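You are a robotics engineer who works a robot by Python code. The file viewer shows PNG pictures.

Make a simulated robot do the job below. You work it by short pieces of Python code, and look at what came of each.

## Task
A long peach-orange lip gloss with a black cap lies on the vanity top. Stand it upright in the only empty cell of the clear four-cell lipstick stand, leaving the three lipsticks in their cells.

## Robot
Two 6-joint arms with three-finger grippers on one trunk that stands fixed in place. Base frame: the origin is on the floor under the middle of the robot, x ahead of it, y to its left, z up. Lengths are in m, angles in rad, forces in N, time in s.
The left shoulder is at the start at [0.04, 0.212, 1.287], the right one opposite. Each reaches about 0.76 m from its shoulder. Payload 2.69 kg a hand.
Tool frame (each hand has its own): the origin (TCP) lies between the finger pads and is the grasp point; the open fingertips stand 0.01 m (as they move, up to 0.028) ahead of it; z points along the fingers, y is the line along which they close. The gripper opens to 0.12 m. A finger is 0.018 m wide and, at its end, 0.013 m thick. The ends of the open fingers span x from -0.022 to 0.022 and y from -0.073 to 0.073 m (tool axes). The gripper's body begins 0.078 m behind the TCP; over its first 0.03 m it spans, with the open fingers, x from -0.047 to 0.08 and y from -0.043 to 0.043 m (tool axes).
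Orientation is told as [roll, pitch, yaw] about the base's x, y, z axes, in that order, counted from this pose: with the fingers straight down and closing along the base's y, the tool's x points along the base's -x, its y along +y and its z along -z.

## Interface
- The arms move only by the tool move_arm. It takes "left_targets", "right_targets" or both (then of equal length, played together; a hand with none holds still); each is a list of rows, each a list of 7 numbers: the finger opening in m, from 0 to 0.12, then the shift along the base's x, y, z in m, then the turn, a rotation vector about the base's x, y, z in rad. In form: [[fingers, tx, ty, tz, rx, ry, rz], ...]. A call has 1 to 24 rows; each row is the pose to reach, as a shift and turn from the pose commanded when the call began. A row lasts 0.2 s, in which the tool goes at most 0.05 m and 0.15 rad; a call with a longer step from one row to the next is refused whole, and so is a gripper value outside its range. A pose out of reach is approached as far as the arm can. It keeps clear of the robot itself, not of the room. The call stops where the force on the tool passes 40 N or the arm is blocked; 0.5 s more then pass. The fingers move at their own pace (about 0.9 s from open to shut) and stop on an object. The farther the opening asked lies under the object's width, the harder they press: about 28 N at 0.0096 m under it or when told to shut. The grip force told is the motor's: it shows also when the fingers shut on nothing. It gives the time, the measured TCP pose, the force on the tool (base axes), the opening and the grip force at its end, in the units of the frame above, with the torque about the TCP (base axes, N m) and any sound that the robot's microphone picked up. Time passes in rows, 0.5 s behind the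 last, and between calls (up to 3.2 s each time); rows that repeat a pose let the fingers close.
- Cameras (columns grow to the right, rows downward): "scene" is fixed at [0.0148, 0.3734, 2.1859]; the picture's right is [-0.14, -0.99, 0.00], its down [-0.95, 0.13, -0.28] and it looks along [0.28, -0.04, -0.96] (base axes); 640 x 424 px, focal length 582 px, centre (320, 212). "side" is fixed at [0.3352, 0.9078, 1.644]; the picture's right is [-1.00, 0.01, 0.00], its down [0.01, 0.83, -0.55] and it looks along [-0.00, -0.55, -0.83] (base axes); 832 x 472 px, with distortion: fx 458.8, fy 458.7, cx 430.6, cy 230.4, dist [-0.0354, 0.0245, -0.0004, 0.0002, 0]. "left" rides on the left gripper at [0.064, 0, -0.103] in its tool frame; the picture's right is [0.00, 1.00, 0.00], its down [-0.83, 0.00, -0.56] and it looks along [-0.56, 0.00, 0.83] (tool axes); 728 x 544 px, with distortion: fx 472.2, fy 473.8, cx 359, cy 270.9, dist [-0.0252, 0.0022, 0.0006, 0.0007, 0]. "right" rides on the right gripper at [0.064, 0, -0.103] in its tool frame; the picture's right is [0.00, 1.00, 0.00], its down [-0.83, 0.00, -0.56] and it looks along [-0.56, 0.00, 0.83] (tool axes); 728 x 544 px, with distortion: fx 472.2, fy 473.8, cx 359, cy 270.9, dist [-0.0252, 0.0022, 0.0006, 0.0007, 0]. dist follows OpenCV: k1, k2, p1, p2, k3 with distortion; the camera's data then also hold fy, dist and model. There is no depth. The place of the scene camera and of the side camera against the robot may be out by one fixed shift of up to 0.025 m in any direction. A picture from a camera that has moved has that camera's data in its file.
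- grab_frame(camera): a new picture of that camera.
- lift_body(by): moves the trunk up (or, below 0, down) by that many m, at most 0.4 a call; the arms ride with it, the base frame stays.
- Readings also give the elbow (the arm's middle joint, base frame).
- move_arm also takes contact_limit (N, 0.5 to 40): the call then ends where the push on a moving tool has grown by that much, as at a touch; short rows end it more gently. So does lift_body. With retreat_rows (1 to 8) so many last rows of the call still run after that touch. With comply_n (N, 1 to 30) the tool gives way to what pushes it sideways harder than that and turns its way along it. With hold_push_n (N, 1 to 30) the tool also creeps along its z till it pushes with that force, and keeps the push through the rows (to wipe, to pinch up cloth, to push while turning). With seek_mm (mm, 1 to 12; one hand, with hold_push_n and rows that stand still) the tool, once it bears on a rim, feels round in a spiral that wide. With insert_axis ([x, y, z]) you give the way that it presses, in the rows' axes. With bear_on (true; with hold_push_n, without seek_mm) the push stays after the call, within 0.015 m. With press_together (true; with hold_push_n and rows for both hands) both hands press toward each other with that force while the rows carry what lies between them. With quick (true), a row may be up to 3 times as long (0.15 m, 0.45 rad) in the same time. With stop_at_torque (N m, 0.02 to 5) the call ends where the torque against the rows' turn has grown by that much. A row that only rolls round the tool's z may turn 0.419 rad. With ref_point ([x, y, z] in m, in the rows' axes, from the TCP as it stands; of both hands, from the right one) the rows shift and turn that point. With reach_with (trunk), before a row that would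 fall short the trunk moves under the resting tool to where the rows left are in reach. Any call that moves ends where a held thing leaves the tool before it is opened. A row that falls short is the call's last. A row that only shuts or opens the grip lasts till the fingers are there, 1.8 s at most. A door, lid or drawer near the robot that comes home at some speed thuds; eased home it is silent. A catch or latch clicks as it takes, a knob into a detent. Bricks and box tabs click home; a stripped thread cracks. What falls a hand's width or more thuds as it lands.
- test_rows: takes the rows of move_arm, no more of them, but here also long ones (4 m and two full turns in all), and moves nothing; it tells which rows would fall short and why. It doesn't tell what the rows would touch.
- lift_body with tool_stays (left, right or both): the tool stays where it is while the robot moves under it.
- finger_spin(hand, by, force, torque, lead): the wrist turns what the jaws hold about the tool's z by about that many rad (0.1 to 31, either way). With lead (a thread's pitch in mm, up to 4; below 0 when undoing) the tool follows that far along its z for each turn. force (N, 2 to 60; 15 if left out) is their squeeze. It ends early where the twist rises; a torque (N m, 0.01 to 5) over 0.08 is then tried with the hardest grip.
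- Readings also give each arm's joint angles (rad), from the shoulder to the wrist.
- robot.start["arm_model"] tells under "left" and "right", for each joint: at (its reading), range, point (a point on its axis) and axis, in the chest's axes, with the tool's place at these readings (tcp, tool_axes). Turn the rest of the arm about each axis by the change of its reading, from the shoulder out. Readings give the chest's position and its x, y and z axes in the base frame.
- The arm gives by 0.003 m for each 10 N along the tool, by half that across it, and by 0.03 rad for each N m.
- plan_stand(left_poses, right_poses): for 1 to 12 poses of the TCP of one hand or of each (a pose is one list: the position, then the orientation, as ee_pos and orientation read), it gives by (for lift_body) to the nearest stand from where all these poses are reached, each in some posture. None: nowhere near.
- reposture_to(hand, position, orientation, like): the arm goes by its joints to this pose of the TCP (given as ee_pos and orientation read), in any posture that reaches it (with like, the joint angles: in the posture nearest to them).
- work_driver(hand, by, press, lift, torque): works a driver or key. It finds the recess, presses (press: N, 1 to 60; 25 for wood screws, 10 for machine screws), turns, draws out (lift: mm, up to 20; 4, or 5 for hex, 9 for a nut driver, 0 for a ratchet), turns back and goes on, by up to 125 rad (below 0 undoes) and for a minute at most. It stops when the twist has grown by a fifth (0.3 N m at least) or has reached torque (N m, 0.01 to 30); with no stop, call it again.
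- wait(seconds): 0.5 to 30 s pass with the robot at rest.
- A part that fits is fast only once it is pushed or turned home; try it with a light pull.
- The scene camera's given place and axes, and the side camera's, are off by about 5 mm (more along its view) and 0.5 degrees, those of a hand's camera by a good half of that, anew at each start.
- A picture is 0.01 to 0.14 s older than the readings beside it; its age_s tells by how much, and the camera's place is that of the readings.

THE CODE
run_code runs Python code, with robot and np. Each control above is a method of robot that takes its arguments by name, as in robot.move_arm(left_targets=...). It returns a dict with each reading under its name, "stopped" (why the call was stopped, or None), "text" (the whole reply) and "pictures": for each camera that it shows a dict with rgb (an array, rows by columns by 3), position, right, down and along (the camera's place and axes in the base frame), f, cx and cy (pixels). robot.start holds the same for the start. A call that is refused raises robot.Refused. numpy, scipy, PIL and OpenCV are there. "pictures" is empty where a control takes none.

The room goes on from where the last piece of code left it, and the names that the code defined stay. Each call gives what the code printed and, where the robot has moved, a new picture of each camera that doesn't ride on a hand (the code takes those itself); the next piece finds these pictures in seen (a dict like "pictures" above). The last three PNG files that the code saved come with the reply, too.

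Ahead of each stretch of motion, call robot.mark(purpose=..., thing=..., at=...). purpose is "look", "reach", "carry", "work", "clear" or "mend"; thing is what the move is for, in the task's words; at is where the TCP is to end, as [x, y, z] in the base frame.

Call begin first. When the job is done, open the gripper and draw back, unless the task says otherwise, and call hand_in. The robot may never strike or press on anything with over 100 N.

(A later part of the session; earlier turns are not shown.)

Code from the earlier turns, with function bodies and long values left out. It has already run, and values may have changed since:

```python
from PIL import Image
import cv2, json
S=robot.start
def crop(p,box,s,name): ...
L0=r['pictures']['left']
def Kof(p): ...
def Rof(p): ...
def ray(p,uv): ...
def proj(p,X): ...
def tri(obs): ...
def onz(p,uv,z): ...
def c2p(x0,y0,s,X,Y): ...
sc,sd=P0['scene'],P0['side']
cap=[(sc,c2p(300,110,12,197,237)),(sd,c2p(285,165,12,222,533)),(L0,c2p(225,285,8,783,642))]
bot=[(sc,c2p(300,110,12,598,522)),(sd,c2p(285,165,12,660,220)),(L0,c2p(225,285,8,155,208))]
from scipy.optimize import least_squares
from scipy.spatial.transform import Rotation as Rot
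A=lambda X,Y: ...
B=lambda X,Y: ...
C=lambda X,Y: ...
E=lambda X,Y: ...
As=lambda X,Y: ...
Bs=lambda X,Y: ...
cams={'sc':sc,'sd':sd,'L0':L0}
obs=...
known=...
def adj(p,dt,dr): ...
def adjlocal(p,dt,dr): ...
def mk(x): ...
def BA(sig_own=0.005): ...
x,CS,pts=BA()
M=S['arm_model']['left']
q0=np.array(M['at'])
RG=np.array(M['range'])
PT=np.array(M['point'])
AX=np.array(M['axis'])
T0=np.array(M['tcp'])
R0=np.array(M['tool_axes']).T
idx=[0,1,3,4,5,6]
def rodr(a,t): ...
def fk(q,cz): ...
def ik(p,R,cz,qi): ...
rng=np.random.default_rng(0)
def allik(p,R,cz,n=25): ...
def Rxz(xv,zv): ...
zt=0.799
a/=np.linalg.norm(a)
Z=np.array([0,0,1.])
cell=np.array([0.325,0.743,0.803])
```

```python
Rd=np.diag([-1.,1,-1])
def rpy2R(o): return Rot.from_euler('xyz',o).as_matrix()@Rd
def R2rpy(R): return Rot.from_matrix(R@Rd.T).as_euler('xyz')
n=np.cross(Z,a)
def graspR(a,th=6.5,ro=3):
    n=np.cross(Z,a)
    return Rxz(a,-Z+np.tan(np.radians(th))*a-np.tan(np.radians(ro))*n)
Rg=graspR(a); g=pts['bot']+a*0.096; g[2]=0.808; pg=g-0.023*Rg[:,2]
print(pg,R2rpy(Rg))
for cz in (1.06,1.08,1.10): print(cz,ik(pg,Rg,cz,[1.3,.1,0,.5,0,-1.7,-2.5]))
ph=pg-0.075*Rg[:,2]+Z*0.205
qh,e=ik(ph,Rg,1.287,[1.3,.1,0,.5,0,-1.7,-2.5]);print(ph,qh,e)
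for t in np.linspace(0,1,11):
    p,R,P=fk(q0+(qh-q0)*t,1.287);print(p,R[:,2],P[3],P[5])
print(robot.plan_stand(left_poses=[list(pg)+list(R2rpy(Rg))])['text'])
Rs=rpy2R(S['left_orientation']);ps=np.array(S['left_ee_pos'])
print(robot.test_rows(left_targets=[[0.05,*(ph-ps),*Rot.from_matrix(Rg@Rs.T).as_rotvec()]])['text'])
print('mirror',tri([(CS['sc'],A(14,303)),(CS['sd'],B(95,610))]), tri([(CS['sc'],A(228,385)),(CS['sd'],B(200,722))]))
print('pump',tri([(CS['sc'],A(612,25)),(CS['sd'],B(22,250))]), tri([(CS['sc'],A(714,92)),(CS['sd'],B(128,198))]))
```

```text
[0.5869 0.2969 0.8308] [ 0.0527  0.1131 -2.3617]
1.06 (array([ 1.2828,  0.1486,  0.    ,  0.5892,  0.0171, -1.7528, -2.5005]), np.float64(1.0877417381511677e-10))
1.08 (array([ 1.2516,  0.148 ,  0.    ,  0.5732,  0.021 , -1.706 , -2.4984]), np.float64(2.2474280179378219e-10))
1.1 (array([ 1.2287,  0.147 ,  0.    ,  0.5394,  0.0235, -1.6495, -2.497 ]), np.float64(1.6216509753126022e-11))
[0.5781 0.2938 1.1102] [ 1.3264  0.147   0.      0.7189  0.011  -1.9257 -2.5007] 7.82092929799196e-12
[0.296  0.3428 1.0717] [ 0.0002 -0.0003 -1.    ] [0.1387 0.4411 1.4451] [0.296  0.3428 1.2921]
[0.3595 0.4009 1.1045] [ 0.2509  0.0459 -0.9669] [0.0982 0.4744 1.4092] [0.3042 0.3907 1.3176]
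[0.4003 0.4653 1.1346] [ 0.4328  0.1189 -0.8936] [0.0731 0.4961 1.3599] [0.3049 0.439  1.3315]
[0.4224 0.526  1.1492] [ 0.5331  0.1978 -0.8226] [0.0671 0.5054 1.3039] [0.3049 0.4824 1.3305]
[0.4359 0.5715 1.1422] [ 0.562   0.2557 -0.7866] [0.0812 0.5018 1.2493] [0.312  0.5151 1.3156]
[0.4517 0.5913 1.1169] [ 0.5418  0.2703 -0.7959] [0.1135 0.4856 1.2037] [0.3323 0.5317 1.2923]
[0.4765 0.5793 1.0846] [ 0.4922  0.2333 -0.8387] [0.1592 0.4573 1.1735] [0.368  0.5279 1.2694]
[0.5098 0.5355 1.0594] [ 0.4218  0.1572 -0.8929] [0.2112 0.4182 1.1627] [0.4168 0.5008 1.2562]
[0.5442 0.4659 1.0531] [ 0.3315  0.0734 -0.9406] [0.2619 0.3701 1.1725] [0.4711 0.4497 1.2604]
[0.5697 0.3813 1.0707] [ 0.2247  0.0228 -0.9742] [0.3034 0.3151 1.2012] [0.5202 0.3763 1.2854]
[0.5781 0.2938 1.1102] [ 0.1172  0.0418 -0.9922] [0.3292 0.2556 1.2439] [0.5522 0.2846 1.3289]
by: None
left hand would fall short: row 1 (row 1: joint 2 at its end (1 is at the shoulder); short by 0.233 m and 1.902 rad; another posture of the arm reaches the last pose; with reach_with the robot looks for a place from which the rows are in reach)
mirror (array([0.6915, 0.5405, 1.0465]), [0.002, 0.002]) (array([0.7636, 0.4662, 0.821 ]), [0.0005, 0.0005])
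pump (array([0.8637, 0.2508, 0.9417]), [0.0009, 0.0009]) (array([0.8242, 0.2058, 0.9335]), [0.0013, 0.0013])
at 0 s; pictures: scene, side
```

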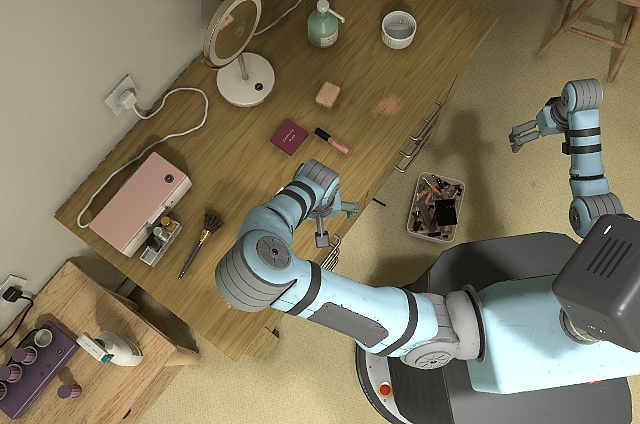

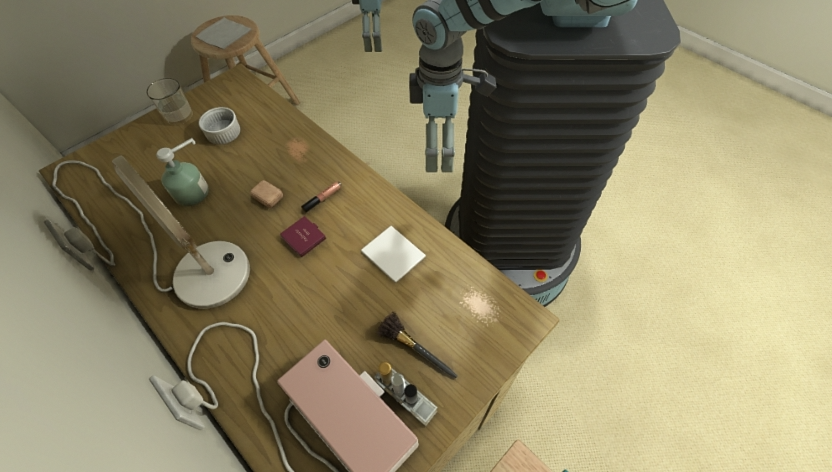

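```python
for s_,th,ro in [(0.096,6.5,3),(0.096,8,3),(0.096,10,3),(0.096,12,4),(0.096,15,5),(0.085,6.5,3),(0.075,6.5,3),(0.06,6.5,3)]:
    R=graspR(a,th,ro); g_=pts['bot']+a*s_; g_[2]=0.808; p=g_-0.023*R[:,2]
    w=p-0.2204*R[:,2]
    r=robot.plan_stand(left_poses=[[float(v) for v in list(p)+list(R2rpy(R))]])
    print(s_,th,ro,np.linalg.norm(w[:2]-[0.041,0.2126]),r['text'])
print(robot.plan_stand(left_poses=[list(ph)+list(R2rpy(Rg))])['text'])
print(robot.test_rows(left_targets=[[0.05,*(pg-ps),*Rot.from_matrix(Rg@Rs.T).as_rotvec()]])['text'])
for dz in (0.17,0.2,0.23):
    print(dz,robot.test_rows(left_targets=[[0.05,*(pg+Z*dz-ps),*Rot.from_matrix(Rg@Rs.T).as_rotvec()]])['text'])
    print(robot.plan_stand(left_poses=[list(pg+Z*dz)+list(R2rpy(Rg))])['text'])
```

```text
0.096 6.5 3 0.5254359090192312 by: None
0.096 8 3 0.5203750506564913 by: None
0.096 10 3 0.5137075816730048 by: None
0.096 12 4 0.5046568884170811 by: -0.2
0.096 15 5 0.49254833511500107 by: -0.2
0.085 6.5 3 0.5165914112058012 by: None
0.075 6.5 3 0.5086239425150398 by: None
0.06 6.5 3 0.4968105856877996 by: -0.2
by: None
left hand would fall short: row 1 (row 1: joint 2 at its end (1 is at the shoulder); short by 0.309 m and 1.92 rad; the last pose is in reach with the trunk moved by -0.15 m; with reach_with the robot looks for a place from which the rows are in reach)
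0.17 left hand would fall short: row 1 (row 1: joint 2 at its end (1 is at the shoulder); short by 0.244 m and 1.902 rad; another posture of the arm reaches the last pose; with reach_with the robot looks for a place from which the rows are in reach)
by: None
0.2 left hand would fall short: row 1 (row 1: joint 2 at its end (1 is at the shoulder); short by 0.24 m and 1.902 rad; another posture of the arm reaches the last pose; with reach_with the robot looks for a place from which the rows are in reach)
by: None
0.23 left hand would fall short: row 1 (row 1: joint 2 at its end (1 is at the shoulder); short by 0.238 m and 1.902 rad; another posture of the arm reaches the last pose; with reach_with the robot looks for a place from which the rows are in reach)
by: None
at 0 s; pictures: scene, side
```

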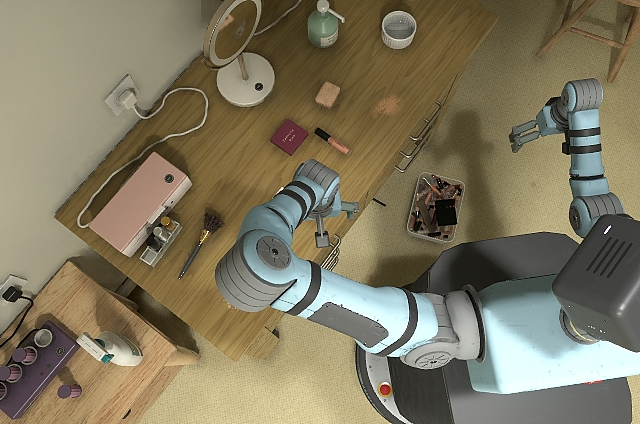

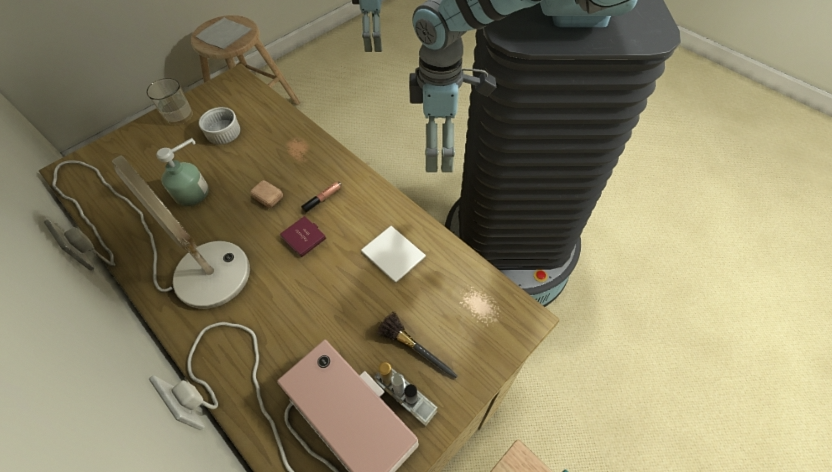

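```python
fl=lambda v:[float(u) for u in v]
ph=pg-0.08*Rg[:,2]+Z*0.19
qh,e=ik(ph,Rg,1.287,[1.3,.1,0,.5,0,-1.7,-2.5]);print(ph,qh,e)
robot.mark(purpose='reach',thing='lip gloss',at=fl(pg))
r=robot.reposture_to(hand='left',position=fl(ph),orientation=fl(R2rpy(Rg)),like=fl(qh))
print(r['text'])
r1=r
L1=robot.grab_frame(camera='left')['pictures']['left'];Image.fromarray(L1['rgb']).save('a.png')
```

```text
[0.5775 0.2936 1.1002] [ 1.2981  0.1474  0.      0.7384  0.0152 -1.9172 -2.4982] 8.723547081575177e-14
clock: 3.4
left_ee_pos: [0.5777, 0.2936, 1.1005]
left_orientation: [0.052, 0.116, -2.359]
left_ft_force: [0.0, -0.6, -0.1]
left_torque: [0.01, -0.02, -0.02]
left_gripper_width: 0.1199
left_grip_force: 0.1
left_joint angles: [1.3, 0.147, 0.0, 0.731, 0.012, -1.909, -2.498]
left_elbow: [0.3252, 0.2557, 1.2363]
right_ee_pos: [0.4548, -0.2125, 0.9093]
right_orientation: [0.0, -0.001, -0.001]
right_ft_force: [0.4, 0.7, -0.2]
right_torque: [0.03, 0.01, -0.01]
right_gripper_width: 0.1202
right_grip_force: 0.0
right_joint angles: [0.585, 0.0, 0.0, 1.41, -0.002, -1.993, 0.0]
right_elbow: [0.2259, -0.2115, 1.057]
trunk travel left (down, up): [-0.414, 0.083]
chest position: [0.0014, 0.0005, 1.2869]
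chest axes: [[1.0, 0.0, -0.0003], [0.0, 1.0, 0.0], [0.0003, 0.0, 1.0]]
at 3 s; pictures: scene, side, a.png
```

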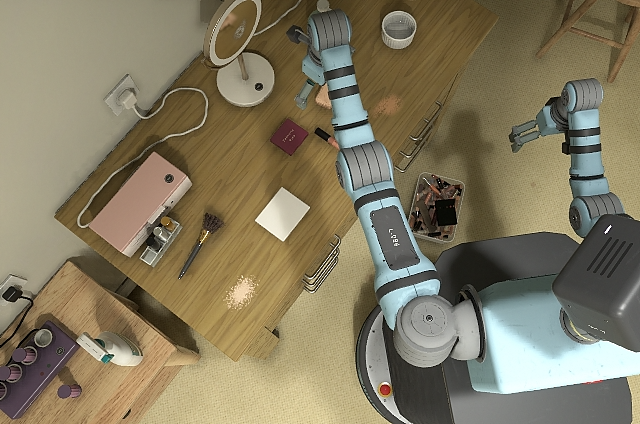

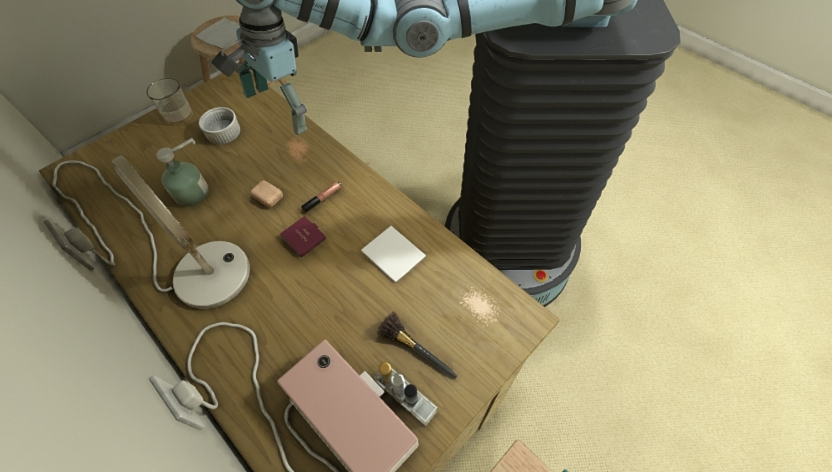

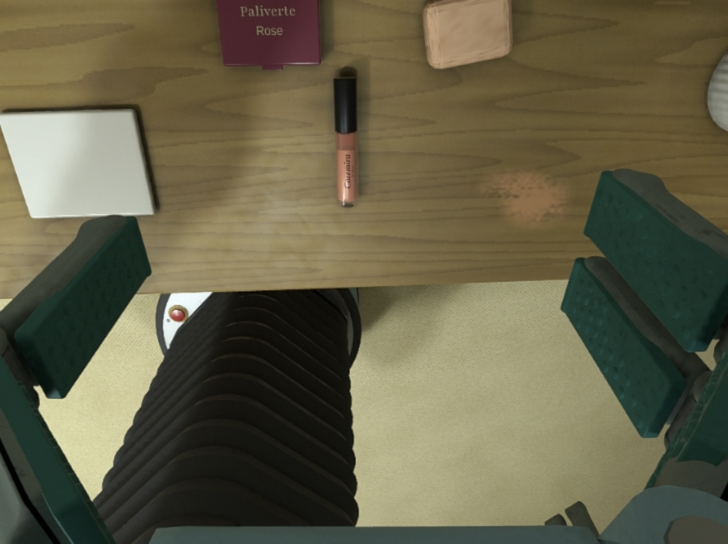

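```python
seen1=seen
print(proj(L1,[pts['cap'],pts['bot'],pts['w1'],pts['w2'],pts['w4'],pts['p1'],pts['p4']]))
r=robot.lift_body(by=-0.19)
print(r['text']); r2=r
L2=robot.grab_frame(camera='left')['pictures']['left'];Image.fromarray(L2['rgb']).save('a.png')
crop(L1,(0,0,400,240),4,'b.png')
```

```text
[[346.5939  76.921 ]
 [348.4177 204.9088]
 [156.0731 214.3824]
 [134.3544 111.7539]
 [ 34.2217 218.2694]
 [321.0532  63.6599]
 [225.5431  65.7931]]
clock: 6.3
left_ee_pos: [0.5773, 0.2945, 0.9111]
left_orientation: [0.054, 0.115, -2.357]
left_ft_force: [1.2, 0.2, -0.9]
left_torque: [0.01, -0.01, 0.02]
left_gripper_width: 0.1199
left_grip_force: 0.1
left_joint angles: [1.304, 0.148, 0.0, 0.726, 0.014, -1.909, -2.496]
left_elbow: [0.3265, 0.2547, 1.0505]
right_ee_pos: [0.4548, -0.2108, 0.721]
right_orientation: [0.0, -0.001, -0.001]
right_ft_force: [-0.8, -0.1, -0.6]
right_torque: [-0.01, -0.01, 0.0]
right_gripper_width: 0.1202
right_grip_force: 0.1
right_joint angles: [0.585, 0.002, 0.0, 1.412, 0.002, -1.997, 0.0]
right_elbow: [0.2238, -0.213, 0.8674]
trunk travel left (down, up): [-0.224, 0.273]
chest position: [-0.0, 0.0008, 1.0973]
chest axes: [[1.0, 0.0, 0.0], [0.0, 1.0, 0.0], [0.0, 0.0, 1.0]]
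at 6 s; pictures: scene, side, a.png, b.png
```

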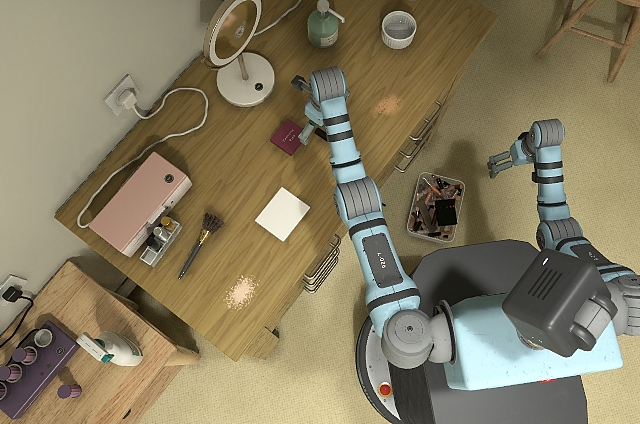

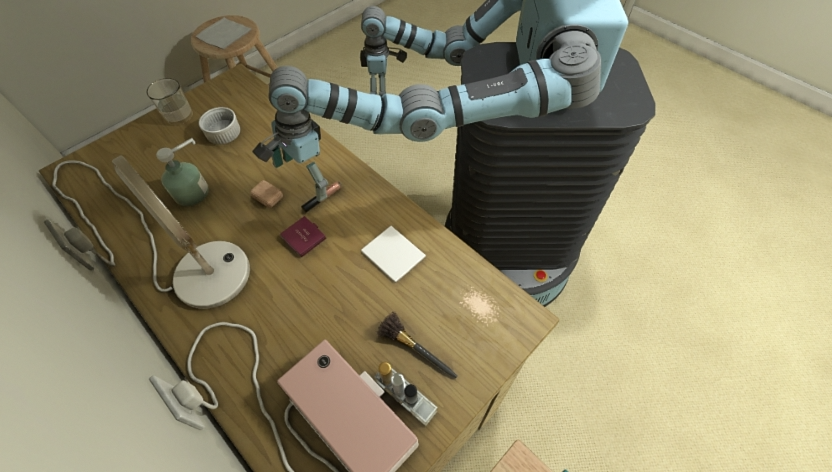

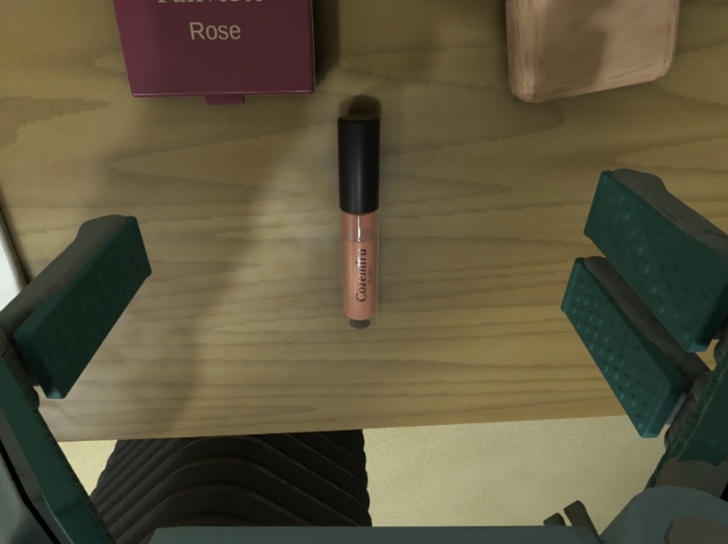

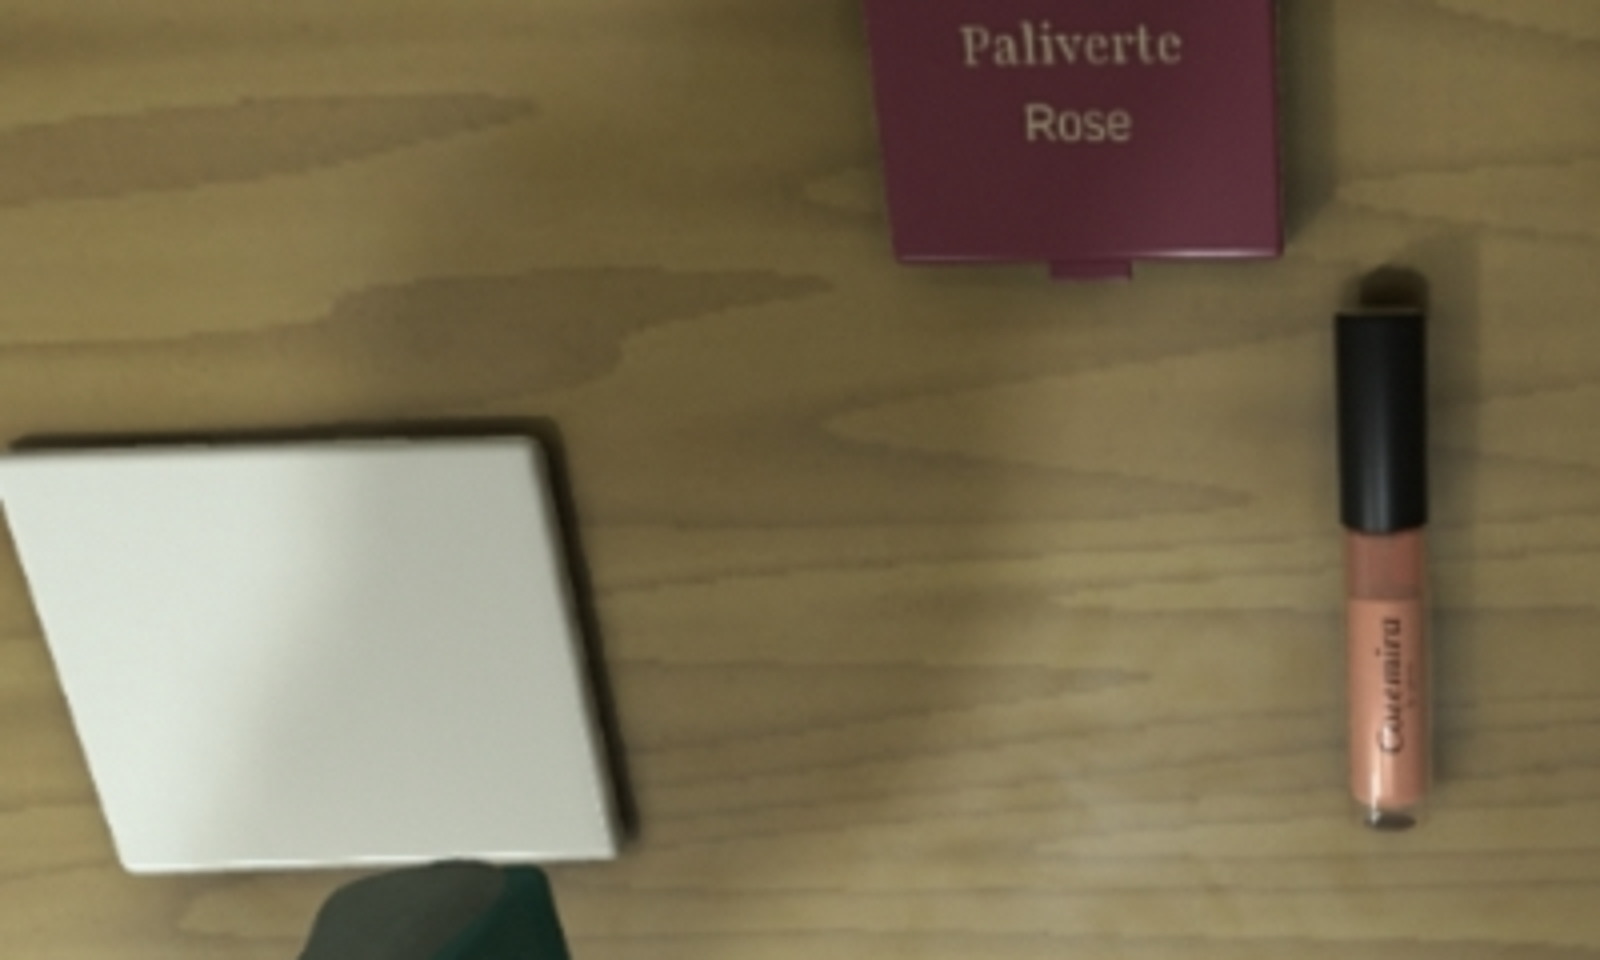

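```python
seen2=seen
crop(L2,(290,80,430,345),5,'a.png')
cams.update(L1=L1,L2=L2)
CS=mk(x)
res=0.001
xs=np.arange(0.15,0.8,res);ys=np.arange(0.05,0.85,res)
def ortho(p,z,rgb=None):
    XX,YY=np.meshgrid(xs,ys);Pw=np.c_[XX.ravel(),YY.ravel(),np.full(XX.size,z)]
    uv=proj(p,Pw).reshape(*XX.shape,2).astype(np.float32)
    c=((Pw-p['position'])@Rof(p).T); bad=((c[:,2]<0.01)|(np.hypot(c[:,0],c[:,1])>1.3*c[:,2])).reshape(XX.shape); uv[bad]=-10
    return cv2.remap(p['rgb'] if rgb is None else rgb,uv[...,0],uv[...,1],cv2.INTER_CUBIC)
O={k:ortho(CS[k],0.799) for k in ('L0','L1','L2','sd')}
Image.fromarray(np.vstack([np.hstack([O['L0'],O['L1']]),np.hstack([O['L2'],O['sd']])])).save('b.png')
crop(seen2['scene'],(210,175,330,320),8,'c.png')
```

```text
at 6 s; pictures: a.png, b.png, c.png
```

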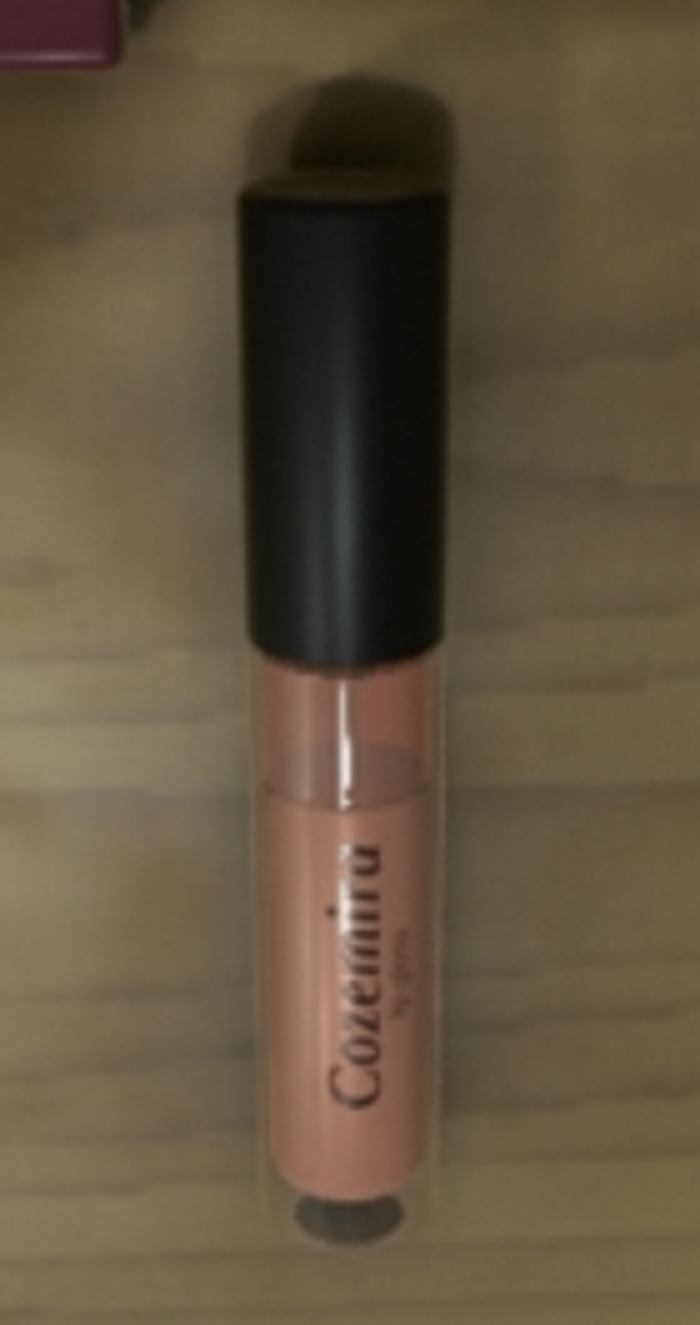

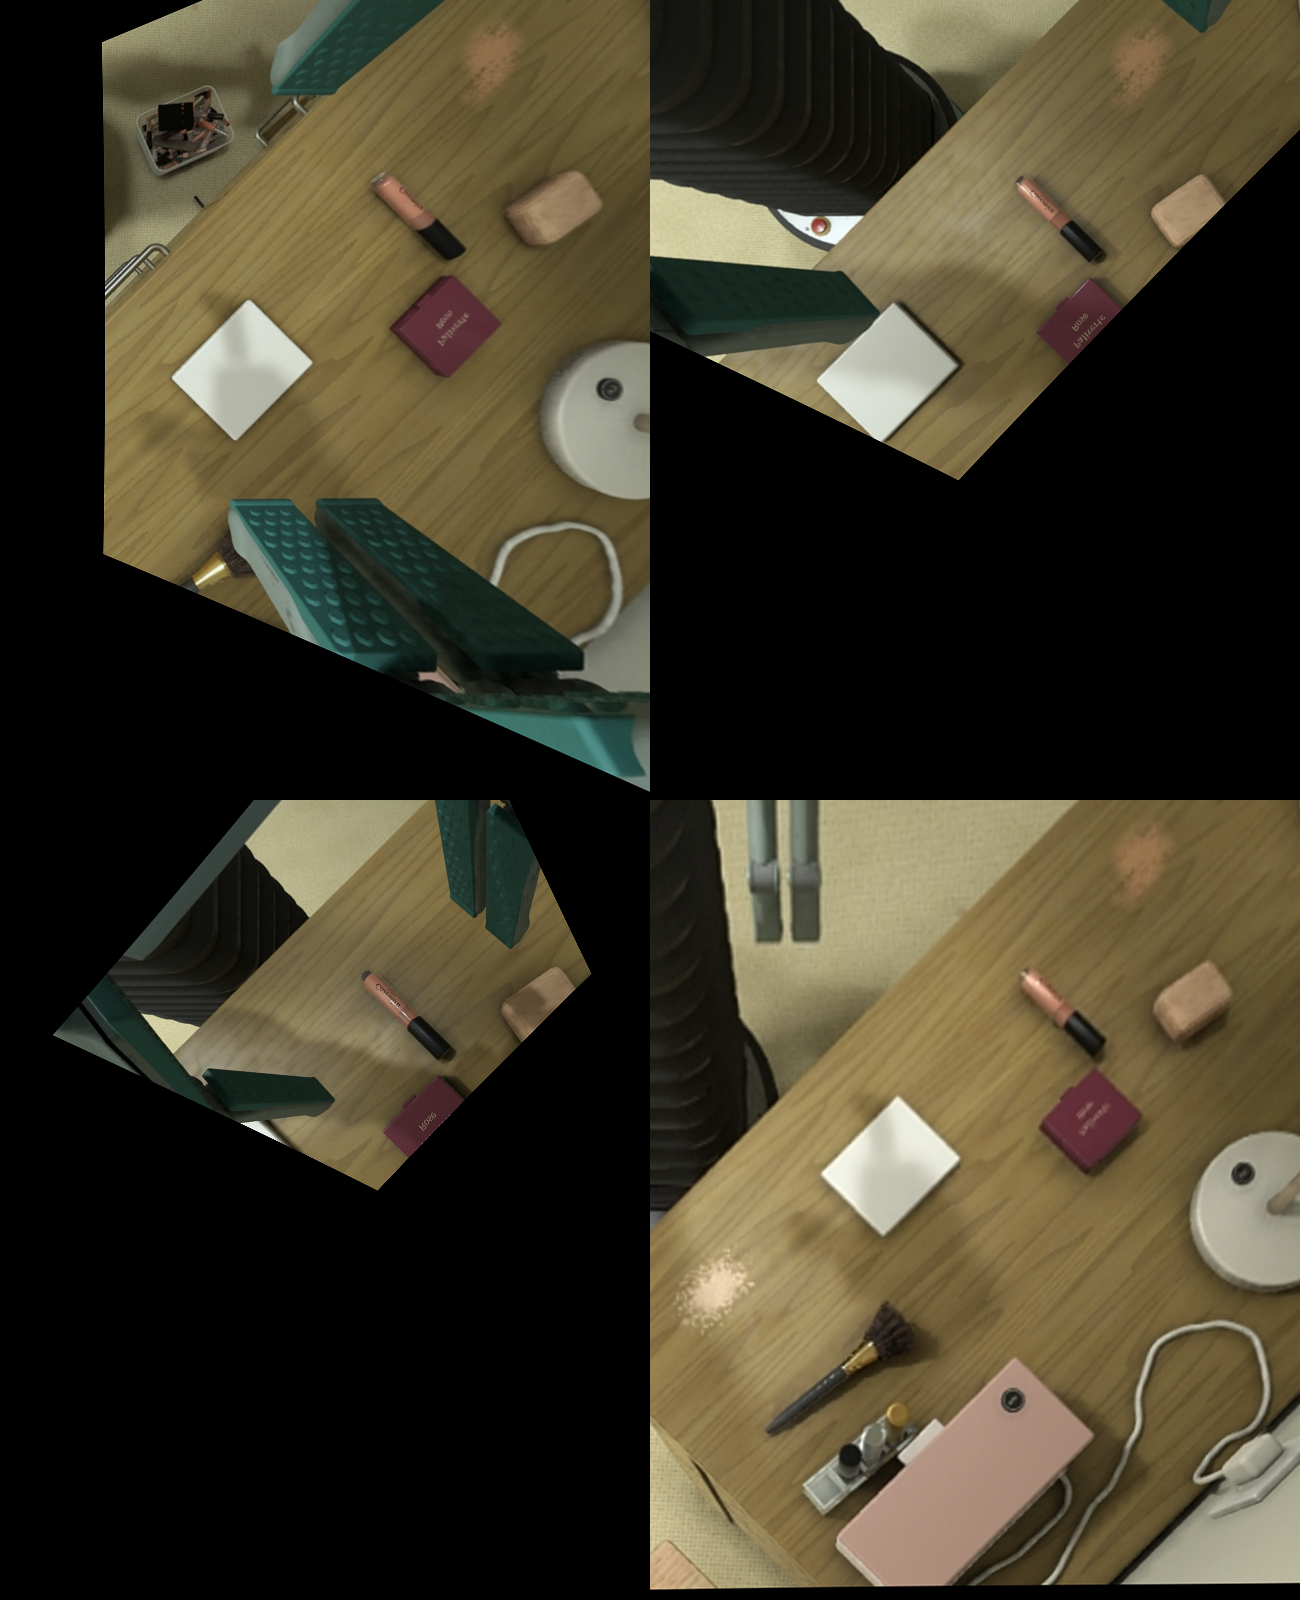

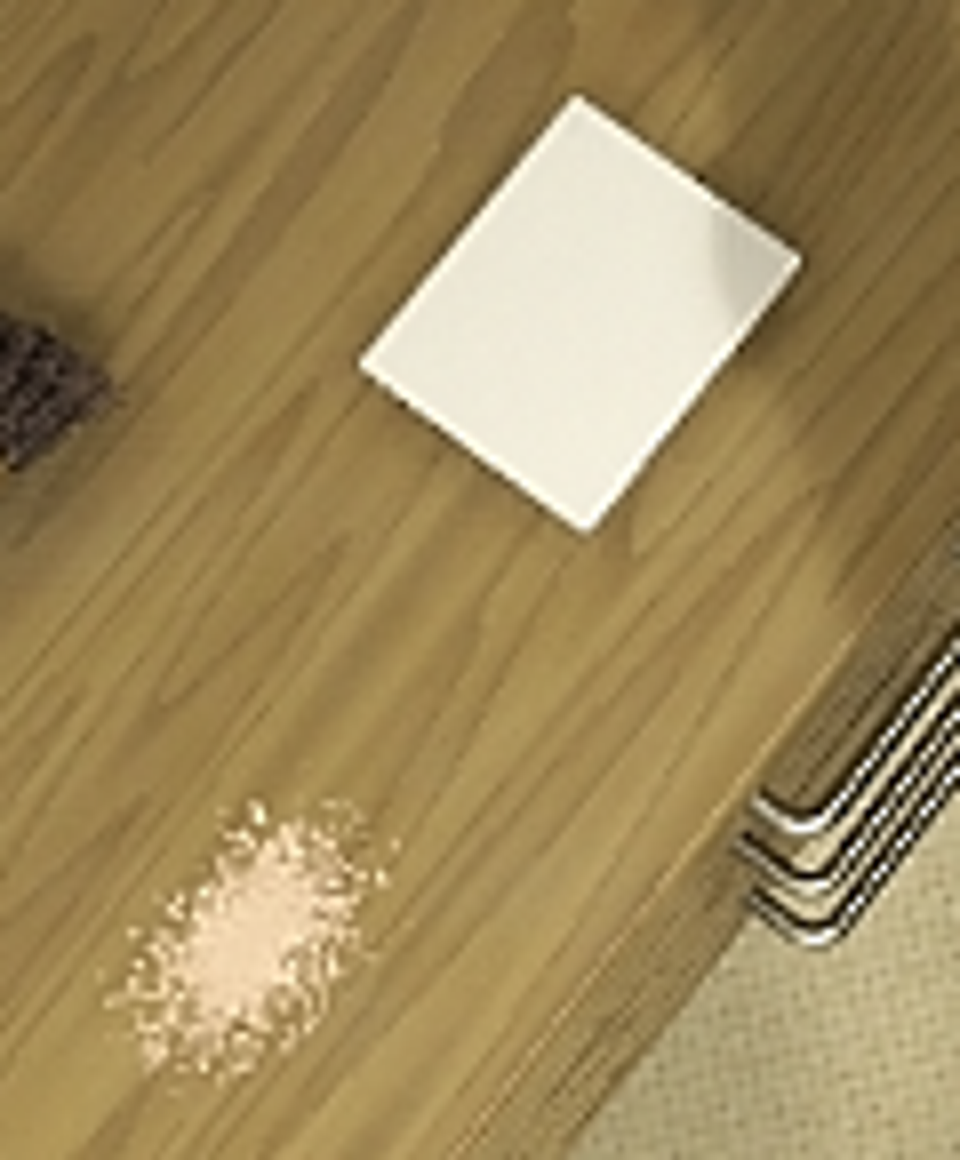

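```python
from scipy import ndimage as ndi
def woodmask(o):
    h=cv2.cvtColor(cv2.GaussianBlur(o,(3,3),0),cv2.COLOR_RGB2HSV).astype(int)
    m=(h[...,0]>=13)&(h[...,0]<=30)&(h[...,1]>60)&(h[...,2]>55)
    XX,YY=np.meshgrid(xs,ys); m&=(XX+YY>0.64)&(YY-XX<0.5)
    return ndi.binary_erosion(m,iterations=6)
def hp(o):
    g_=np.log(o.astype(np.float32).mean(2)+5);return cv2.GaussianBlur(g_,(0,0),1.0)-cv2.GaussianBlur(g_,(0,0),3.5)
def match(k1,k2,O,CS,z,w=22,sr=6,step=22,thr=0.7):
    m1,m2=woodmask(O[k1]),woodmask(O[k2]);h1,h2=hp(O[k1]),hp(O[k2]);out=[]
    for i in range(w+sr,len(ys)-w-sr-1,step):
        for j in range(w+sr,len(xs)-w-sr-1,step):
            if not(m1[i-w:i+w+1,j-w:j+w+1].all() and m2[i-w:i+w+1,j-w:j+w+1].all()):continue
            c=cv2.matchTemplate(h2[i-w-sr:i+w+sr+1,j-w-sr:j+w+sr+1],h1[i-w:i+w+1,j-w:j+w+1],cv2.TM_CCOEFF_NORMED)
            a_,b_=np.unravel_index(c.argmax(),c.shape)
            if c.max()<thr or min(a_,b_)<1 or max(a_,b_)>2*sr-1: continue
            gg=np.mgrid[-1:1.01:0.1,-1:1.01:0.1];cc=ndi.map_coordinates(c,[a_+gg[0],b_+gg[1]],order=3,mode='nearest');k=np.unravel_index(cc.argmax(),cc.shape)
            dy,dx=(a_+gg[0][k]-sr)*res,(b_+gg[1][k]-sr)*res
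            out.append((proj(CS[k1],[xs[j],ys[i],z])[0],proj(CS[k2],[xs[j]+dx,ys[i]+dy,z])[0],(dx,dy)))
    out=np.array(out);print(k1,k2,len(out),(np.median(out[:,2],0),out[:,2].std(0)) if len(out) else '')
    return out
O['sc']=ortho(CS['sc'],0.799,seen2['scene']['rgb'])
MT={}
for k1,k2 in [('L0','L1'),('L0','L2'),('L1','L2'),('L0','sd'),('L1','sd'),('L0','sc'),('sc','sd')]:
    MT[k1,k2]=match(k1,k2,O,CS,0.799)
def onzv(p,uv,z):
    n_=cv2.undistortPoints(np.array(uv,float)[:,None,:].copy(),Kof(p),np.array(p.get('dist',np.zeros(5))))[:,0]
    d=np.c_[n_,np.ones(len(n_))]@Rof(p);return p['position']+d*((z-p['position'][2])/d[:,2])[:,None]
D1=lambda X,Y:c2p(0,0,4,X,Y); D2=lambda X,Y:c2p(290,80,5,X,Y); D3=lambda X,Y:c2p(210,175,8,X,Y)
obs['cap'].update(L1=D1(1381,311),L2=D2(345,186)); obs['bot'].update(L1=D1(1390,821),L2=D2(349,1217))
obs['p1'].update(L1=D1(1281,254));obs['p4'].update(L1=D1(895,263))
obs['w1'].update(L1=D1(616,857),sc=D3(803,259));obs['w2'].update(sc=D3(577,92));obs['w3'].update(sc=D3(357,364));obs['w4'].update(L1=D1(127,873),sc=D3(586,533))
def mk(x):
    out={'sc':adj(sc,x[0:3]+x[3:6],x[6:9]),'sd':adj(sd,x[0:3]+x[9:12],x[12:15])}
    Ls=[k for k in cams if k[0]=='L']
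    for i,k in enumerate(Ls): 
        e=x[22+6*i:28+6*i] if len(x)>=28+6*i else np.zeros(6)
        out[k]=adjlocal(cams[k],x[15:18]+e[:3],x[18:21]+e[3:])
    return out
def BA(sig_own=0.005):
    names=list(obs);nL=len([k for k in cams if k[0]=='L']);N=22+6*nL
    X0=[tri([(cams[c],uv) for c,uv in obs[n].items()])[0] for n in names]
    sig=np.r_[[0.013]*3,[sig_own]*3,[0.007]*3,[sig_own]*3,[0.007]*3,[0.002]*3,[0.004]*3,1,([0.0004]*3+[0.001]*3)*nL]
    G=np.array([[.707,.707],[.707/3,-.707/3]])/0.0007
    def f(x):
        cs=mk(x[:N]);r=[x[:N]/sig]
        for i,n in enumerate(names):
            for c,uv in obs[n].items(): r.append((proj(cs[c],x[N+3*i:N+3+3*i])[0]-uv)/(0.8 if c[0]=='L' else 0.5))
        for c,uv,X in known: r.append((proj(cs[c],X)[0]-uv)/0.8)
        for (k1,k2),m in MT.items():
            if len(m)==0: continue
            d=(onzv(cs[k1],m[:,0],0.799+x[21])-onzv(cs[k2],m[:,1],0.799+x[21]))[:,:2]@G.T
            r.append((np.sign(d)*np.sqrt(np.log1p(d*d))).ravel())
        return np.concatenate(r)
    xi=np.zeros(N);xi[:21]=x[:21]
    s=least_squares(f,np.r_[xi,np.ravel(X0)],x_scale=0.01)
    cov=np.linalg.inv(s.jac.T@s.jac);sd_=np.sqrt(np.diag(cov))
    print('cost',s.cost,len(s.fun));print(s.x[:21].reshape(-1,3),'table',0.799+s.x[21],sd_[21]);print(s.x[22:N].reshape(-1,6))
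    pts={n:s.x[N+3*i:N+3+3*i] for i,n in enumerate(names)}
    for i,n in enumerate(names): print(n,pts[n],sd_[N+3*i:N+3+3*i])
    return s.x[:N],mk(s.x[:N]),pts
x,CS,pts=BA()
dep=(pts['cap']-CS['L2']['position'])@CS['L2']['along'];print('diam',(451-238)/5/472.2*dep, 'len',np.linalg.norm(pts['cap']-pts['bot']))
```

```text
L0 L1 81 (array([0.0001, 0.0028]), array([0.0004, 0.0005]))
L0 L2 20 (array([-0.0009,  0.0004]), array([0.0002, 0.0003]))
L1 L2 26 (array([-0.001 , -0.0023]), array([0.0004, 0.0005]))
L0 sd 172 (array([0.0005, 0.0011]), array([0.0005, 0.0007]))
L1 sd 81 (array([ 0.0009, -0.0017]), array([0.0007, 0.0007]))
L0 sc 136 (array([0.0005, 0.0005]), array([0.0007, 0.0011]))
sc sd 189 (array([0.0004, 0.0008]), array([0.0007, 0.0005]))
cost 37.74369351154482 1572
[[-0.0157  0.009  -0.0011]
 [-0.0012  0.001  -0.0042]
 [ 0.0016  0.0131 -0.0054]
 [-0.0012  0.0003  0.004 ]
 [ 0.002   0.0026 -0.0064]
 [-0.002  -0.0023  0.0004]
 [-0.0028  0.007  -0.0008]] table 0.7990370736095579 0.0012818122529142364
[[-0.     -0.0001  0.0001  0.0002  0.0004  0.0004]
 [-0.0001  0.0004  0.0001 -0.0009 -0.     -0.0007]
 [-0.     -0.0004 -0.0001  0.0005  0.      0.0002]]
cap [0.5956 0.3058 0.809 ] [0.0007 0.0006 0.0016]
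bot [0.5206 0.2316 0.8094] [0.0006 0.0006 0.0015]
btn [0.7319 0.4356 0.8198] [0.0016 0.0011 0.0018]
p1 [0.5897 0.3269 0.811 ] [0.0008 0.0007 0.0016]
p2 [0.6368 0.3739 0.8115] [0.0014 0.0009 0.0019]
p3 [0.5831 0.4254 0.813 ] [0.0012 0.0009 0.0019]
p4 [0.5375 0.3791 0.8117] [0.0007 0.0006 0.0016]
w1 [0.3961 0.3499 0.8047] [0.0006 0.0006 0.0016]
w2 [0.4585 0.4119 0.8054] [0.001  0.0008 0.002 ]
w3 [0.3818 0.4886 0.8061] [0.0009 0.0009 0.0019]
w4 [0.3201 0.4264 0.8045] [0.0007 0.0007 0.0016]
gold [0.3903 0.6873 0.8773] [0.0012 0.0014 0.0028]
silv [0.369  0.7072 0.8782] [0.0012 0.0015 0.0028]
blk [0.3469 0.7252 0.8788] [0.0013 0.0015 0.0028]
c1 [0.3231 0.7653 0.8307] [0.0013 0.0016 0.0031]
c2 [0.3028 0.742  0.8319] [0.0013 0.0016 0.003 ]
c3 [0.328  0.7237 0.828 ] [0.0013 0.0015 0.003 ]
c4 [0.3471 0.7457 0.8276] [0.0013 0.0016 0.0031]
brush [0.2661 0.6834 0.8052] [0.0012 0.0015 0.003 ]
diam 0.018364664871063793 len 0.10550740605940256
at 6 s; pictures: none, as the robot has not moved
```

```python
def pose(r): return np.array(r['left_ee_pos']),rpy2R(r['left_orientation'])
p,R=pose(r2)
T=np.array([[.022,.06,.01],[.004,.06,.01],[-.004,.06,.01],[-.022,.06,.01],[.009,-.06,.01],[-.009,-.06,.01]])
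print(proj(CS['L2'],p+T@R.T),proj(L2,p+T@R.T))
a=pts['cap']-pts['bot'];a[2]=0;a/=np.linalg.norm(a)
Rg=graspR(a,6.0,2.5); g=pts['cap']-a*0.008; g[2]=0.8085; pg=g-0.0228*Rg[:,2]
print(pg,ik(pg,Rg,1.0973,[1.3,.1,0,.5,0,-1.7,-2.5]))
def rows_to(p0,R0_,way):
    return [[float(w),*fl(p_-p0),*fl(Rot.from_matrix(R_@R0_.T).as_rotvec())] for w,p_,R_ in way]
def lerp(p0,R0_,p1,R1,t):
    return p0+(p1-p0)*t,Rot.from_rotvec(t*Rot.from_matrix(R1@R0_.T).as_rotvec()).as_matrix()@R0_
print(robot.test_rows(left_targets=rows_to(p,R,[(0.034,pg,Rg)]))['text'])
p1=pg-0.022*Rg[:,2]
rows=rows_to(p,R,[(0.032,*lerp(p,R,p1,Rg,t)) for t in (0.2,0.5,0.8,1.0)])
r=robot.move_arm(left_targets=rows);print(r['text'],p1,R2rpy(Rg));r3=r
L3=robot.grab_frame(camera='left')['pictures']['left'];crop(L3,(180,100,560,480),3,'a.png')
```

```text
[[600.5209 171.6251]
 [582.0736 233.9032]
 [574.6959 258.6437]
 [559.6687 308.7438]
 [138.526  218.6207]
 [154.5735 274.4696]] [[595.9222 161.4843]
 [578.1719 224.6636]
 [571.0682 249.774 ]
 [556.5911 300.6425]
 [135.4128 209.8042]
 [151.7962 266.0716]]
[0.5875 0.2992 0.8312] (array([ 1.2753,  0.1489,  0.    ,  0.4518,  0.0155, -1.6203, -2.4977]), np.float64(1.8224277403858998e-09))
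every row is in reach
clock: 7.8
left_ee_pos: [0.5858, 0.2966, 0.85]
left_orientation: [0.044, 0.102, -2.358]
left_ft_force: [0.3, 1.2, 0.1]
left_torque: [0.0, 0.0, 0.0]
left_gripper_width: 0.0317
left_grip_force: 0.1
left_joint angles: [1.29, 0.147, 0.0, 0.504, 0.014, -1.688, -2.498]
left_elbow: [0.325, 0.2547, 1.0429]
right_ee_pos: [0.454, -0.2118, 0.7212]
right_orientation: [0.0, -0.001, -0.001]
right_ft_force: [0.6, 0.5, -0.2]
right_torque: [0.02, -0.01, 0.03]
right_gripper_width: 0.1202
right_grip_force: 0.0
right_joint angles: [0.585, 0.002, 0.0, 1.41, 0.0, -1.995, 0.0]
right_elbow: [0.2238, -0.213, 0.8674]
left joints allow a turn about the tool's z of: [0.349, -5.411]
trunk travel left (down, up): [-0.224, 0.273]
chest position: [0.0001, 0.0008, 1.0974]
chest axes: [[1.0, 0.0, -0.0002], [0.0, 1.0, 0.0], [0.0002, 0.0, 1.0]] [0.5852 0.2983 0.853 ] [ 0.0439  0.1045 -2.3569]
at 8 s; pictures: scene, side, a.png
```

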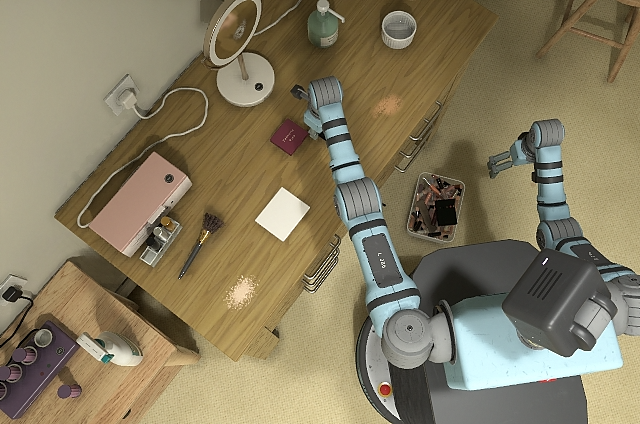

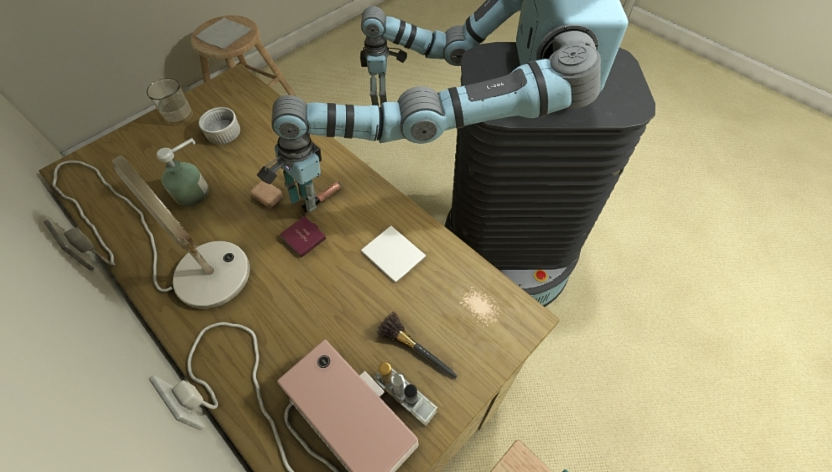

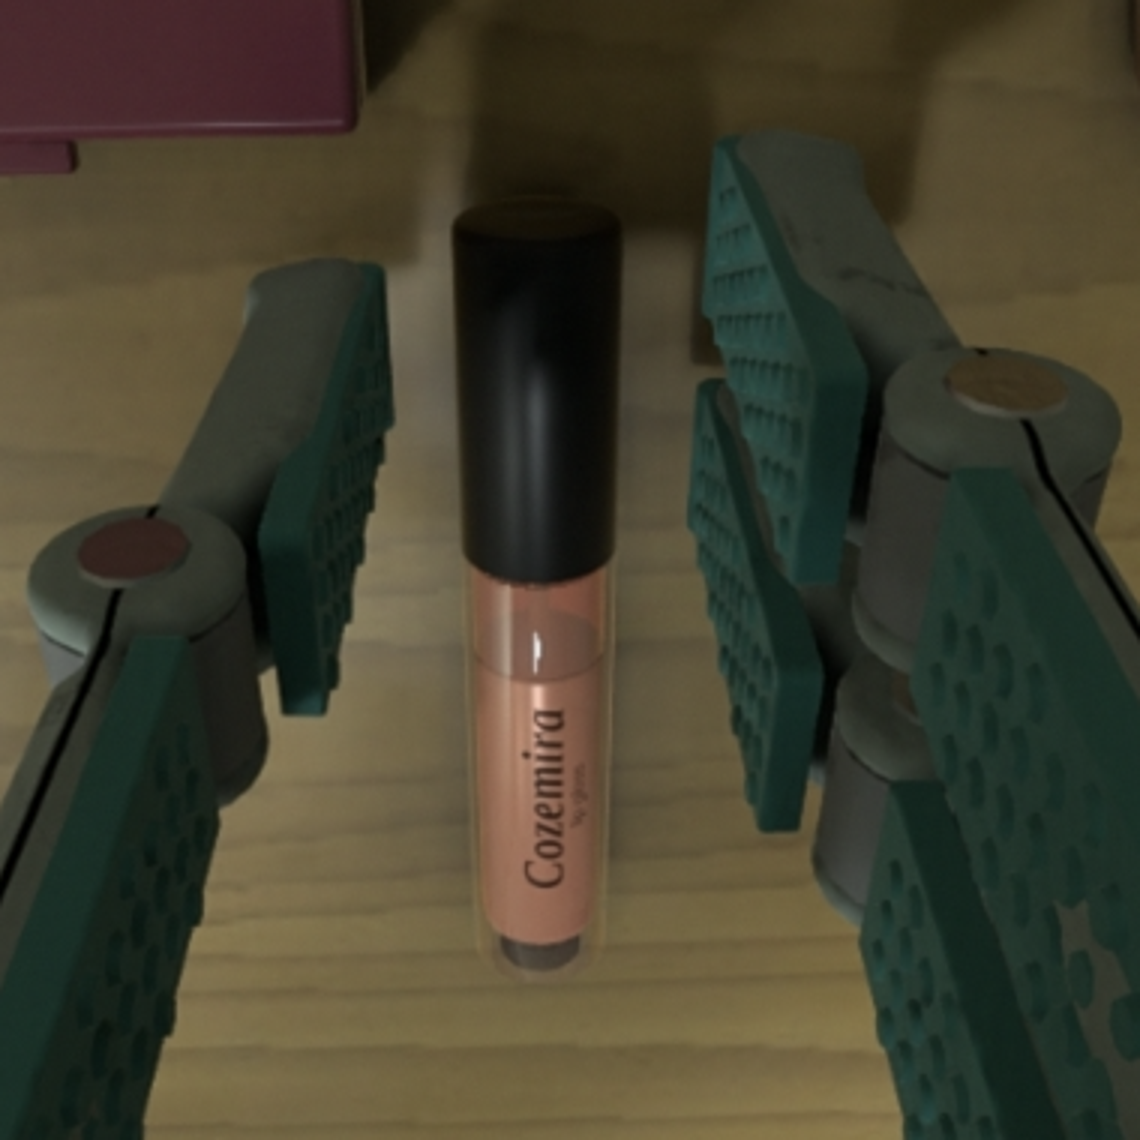

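```python
D4=lambda X,Y:c2p(180,100,3,X,Y)
cams['L3']=L3
obs['cap']['L3']=D4(537,220);obs['bot']['L3']=D4(540,943)
obs['p1']['L3']=D4(357,131);obs['p1']['L2']=D2(122,66)
obs['txtC']={'L1':D1(1394,754),'L2':D2(360,1108),'L3':D4(546,887)}
obs['txti']={'L2':D2(333,914),'L3':D4(525,756)}
x,CS,pts=BA()
p,R=pose(r3)
def toolcam(c,p,R):
    q=dict(c);q['position']=R.T@(c['position']-p)
    for k in('right','down','along'):q[k]=R.T@c[k]
    return q
TC=toolcam(CS['L3'],p,R);print(TC['position'],toolcam(L3,p,R)['position'],toolcam(L2,*pose(r2))['position'],toolcam(L1,*pose(r1))['position'])
for uv,xx in [((716,139),.022),((702,312),.004),((699,381),-.004),((687,525),-.022),((385,266),.009),((395,422),-.009)]:
    o,d=ray(TC,D4(*uv));print(o+d*(xx-o[0])/d[0])
print('cap',R.T@(pts['cap']-p),'bot',R.T@(pts['bot']-p))
```

```text
cost 39.015096450302025 1596
[[-0.0158  0.0091 -0.0009]
 [-0.0012  0.001  -0.0041]
 [ 0.0016  0.0131 -0.0054]
 [-0.0012  0.0004  0.004 ]
 [ 0.002   0.0026 -0.0064]
 [-0.002  -0.0024  0.0002]
 [-0.0027  0.0069 -0.0009]] table 0.7990068164240577 0.0012148397164187777
[[-0.     -0.0001  0.0001  0.0002  0.0004  0.0004]
 [-0.0001  0.0004  0.0001 -0.001  -0.0001 -0.0006]
 [-0.0001 -0.0004 -0.0002  0.0005 -0.0001  0.0002]
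 [ 0.0002  0.      0.      0.      0.0002 -0.0001]]
cap [0.5956 0.3059 0.8089] [0.0006 0.0005 0.0015]
bot [0.5206 0.2316 0.8095] [0.0005 0.0005 0.0013]
btn [0.7319 0.4357 0.8197] [0.0015 0.001  0.0018]
p1 [0.5897 0.3266 0.8109] [0.0006 0.0005 0.0015]
p2 [0.6368 0.374  0.8115] [0.0013 0.0009 0.0019]
p3 [0.5831 0.4255 0.813 ] [0.0012 0.0008 0.0018]
p4 [0.5374 0.3792 0.8117] [0.0007 0.0006 0.0015]
w1 [0.396  0.35   0.8047] [0.0006 0.0006 0.0015]
w2 [0.4585 0.4119 0.8053] [0.001  0.0007 0.002 ]
w3 [0.3818 0.4887 0.8061] [0.0009 0.0008 0.0018]
w4 [0.3201 0.4265 0.8045] [0.0007 0.0007 0.0015]
gold [0.3903 0.6874 0.8773] [0.0012 0.0013 0.0028]
silv [0.3689 0.7074 0.8782] [0.0012 0.0013 0.0028]
blk [0.3468 0.7253 0.8788] [0.0013 0.0014 0.0028]
c1 [0.3231 0.7654 0.8307] [0.0013 0.0015 0.003 ]
c2 [0.3027 0.7421 0.8319] [0.0013 0.0014 0.003 ]
c3 [0.3279 0.7238 0.828 ] [0.0013 0.0014 0.003 ]
c4 [0.347  0.7459 0.8276] [0.0013 0.0014 0.0031]
brush [0.266  0.6835 0.8052] [0.0012 0.0014 0.003 ]
txtC [0.5339 0.244  0.8178] [0.0008 0.0009 0.0018]
txti [0.5475 0.2612 0.8179] [0.0011 0.0012 0.0025]
[ 0.0687 -0.002  -0.104 ] [ 0.0669 -0.0002 -0.1056] [ 0.0651  0.0003 -0.1038] [ 0.0662  0.0002 -0.1025]
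[0.022  0.016  0.0315]
[0.004  0.0156 0.0302]
[-0.004   0.0158  0.03  ]
[-0.022   0.0154  0.0291]
[ 0.009  -0.0172  0.0308]
[-0.009  -0.0171  0.0301]
cap [ 0.0092 -0.0016  0.0423] bot [-0.0957 -0.0014  0.0309]
at 8 s; pictures: none, as the robot has not moved
```

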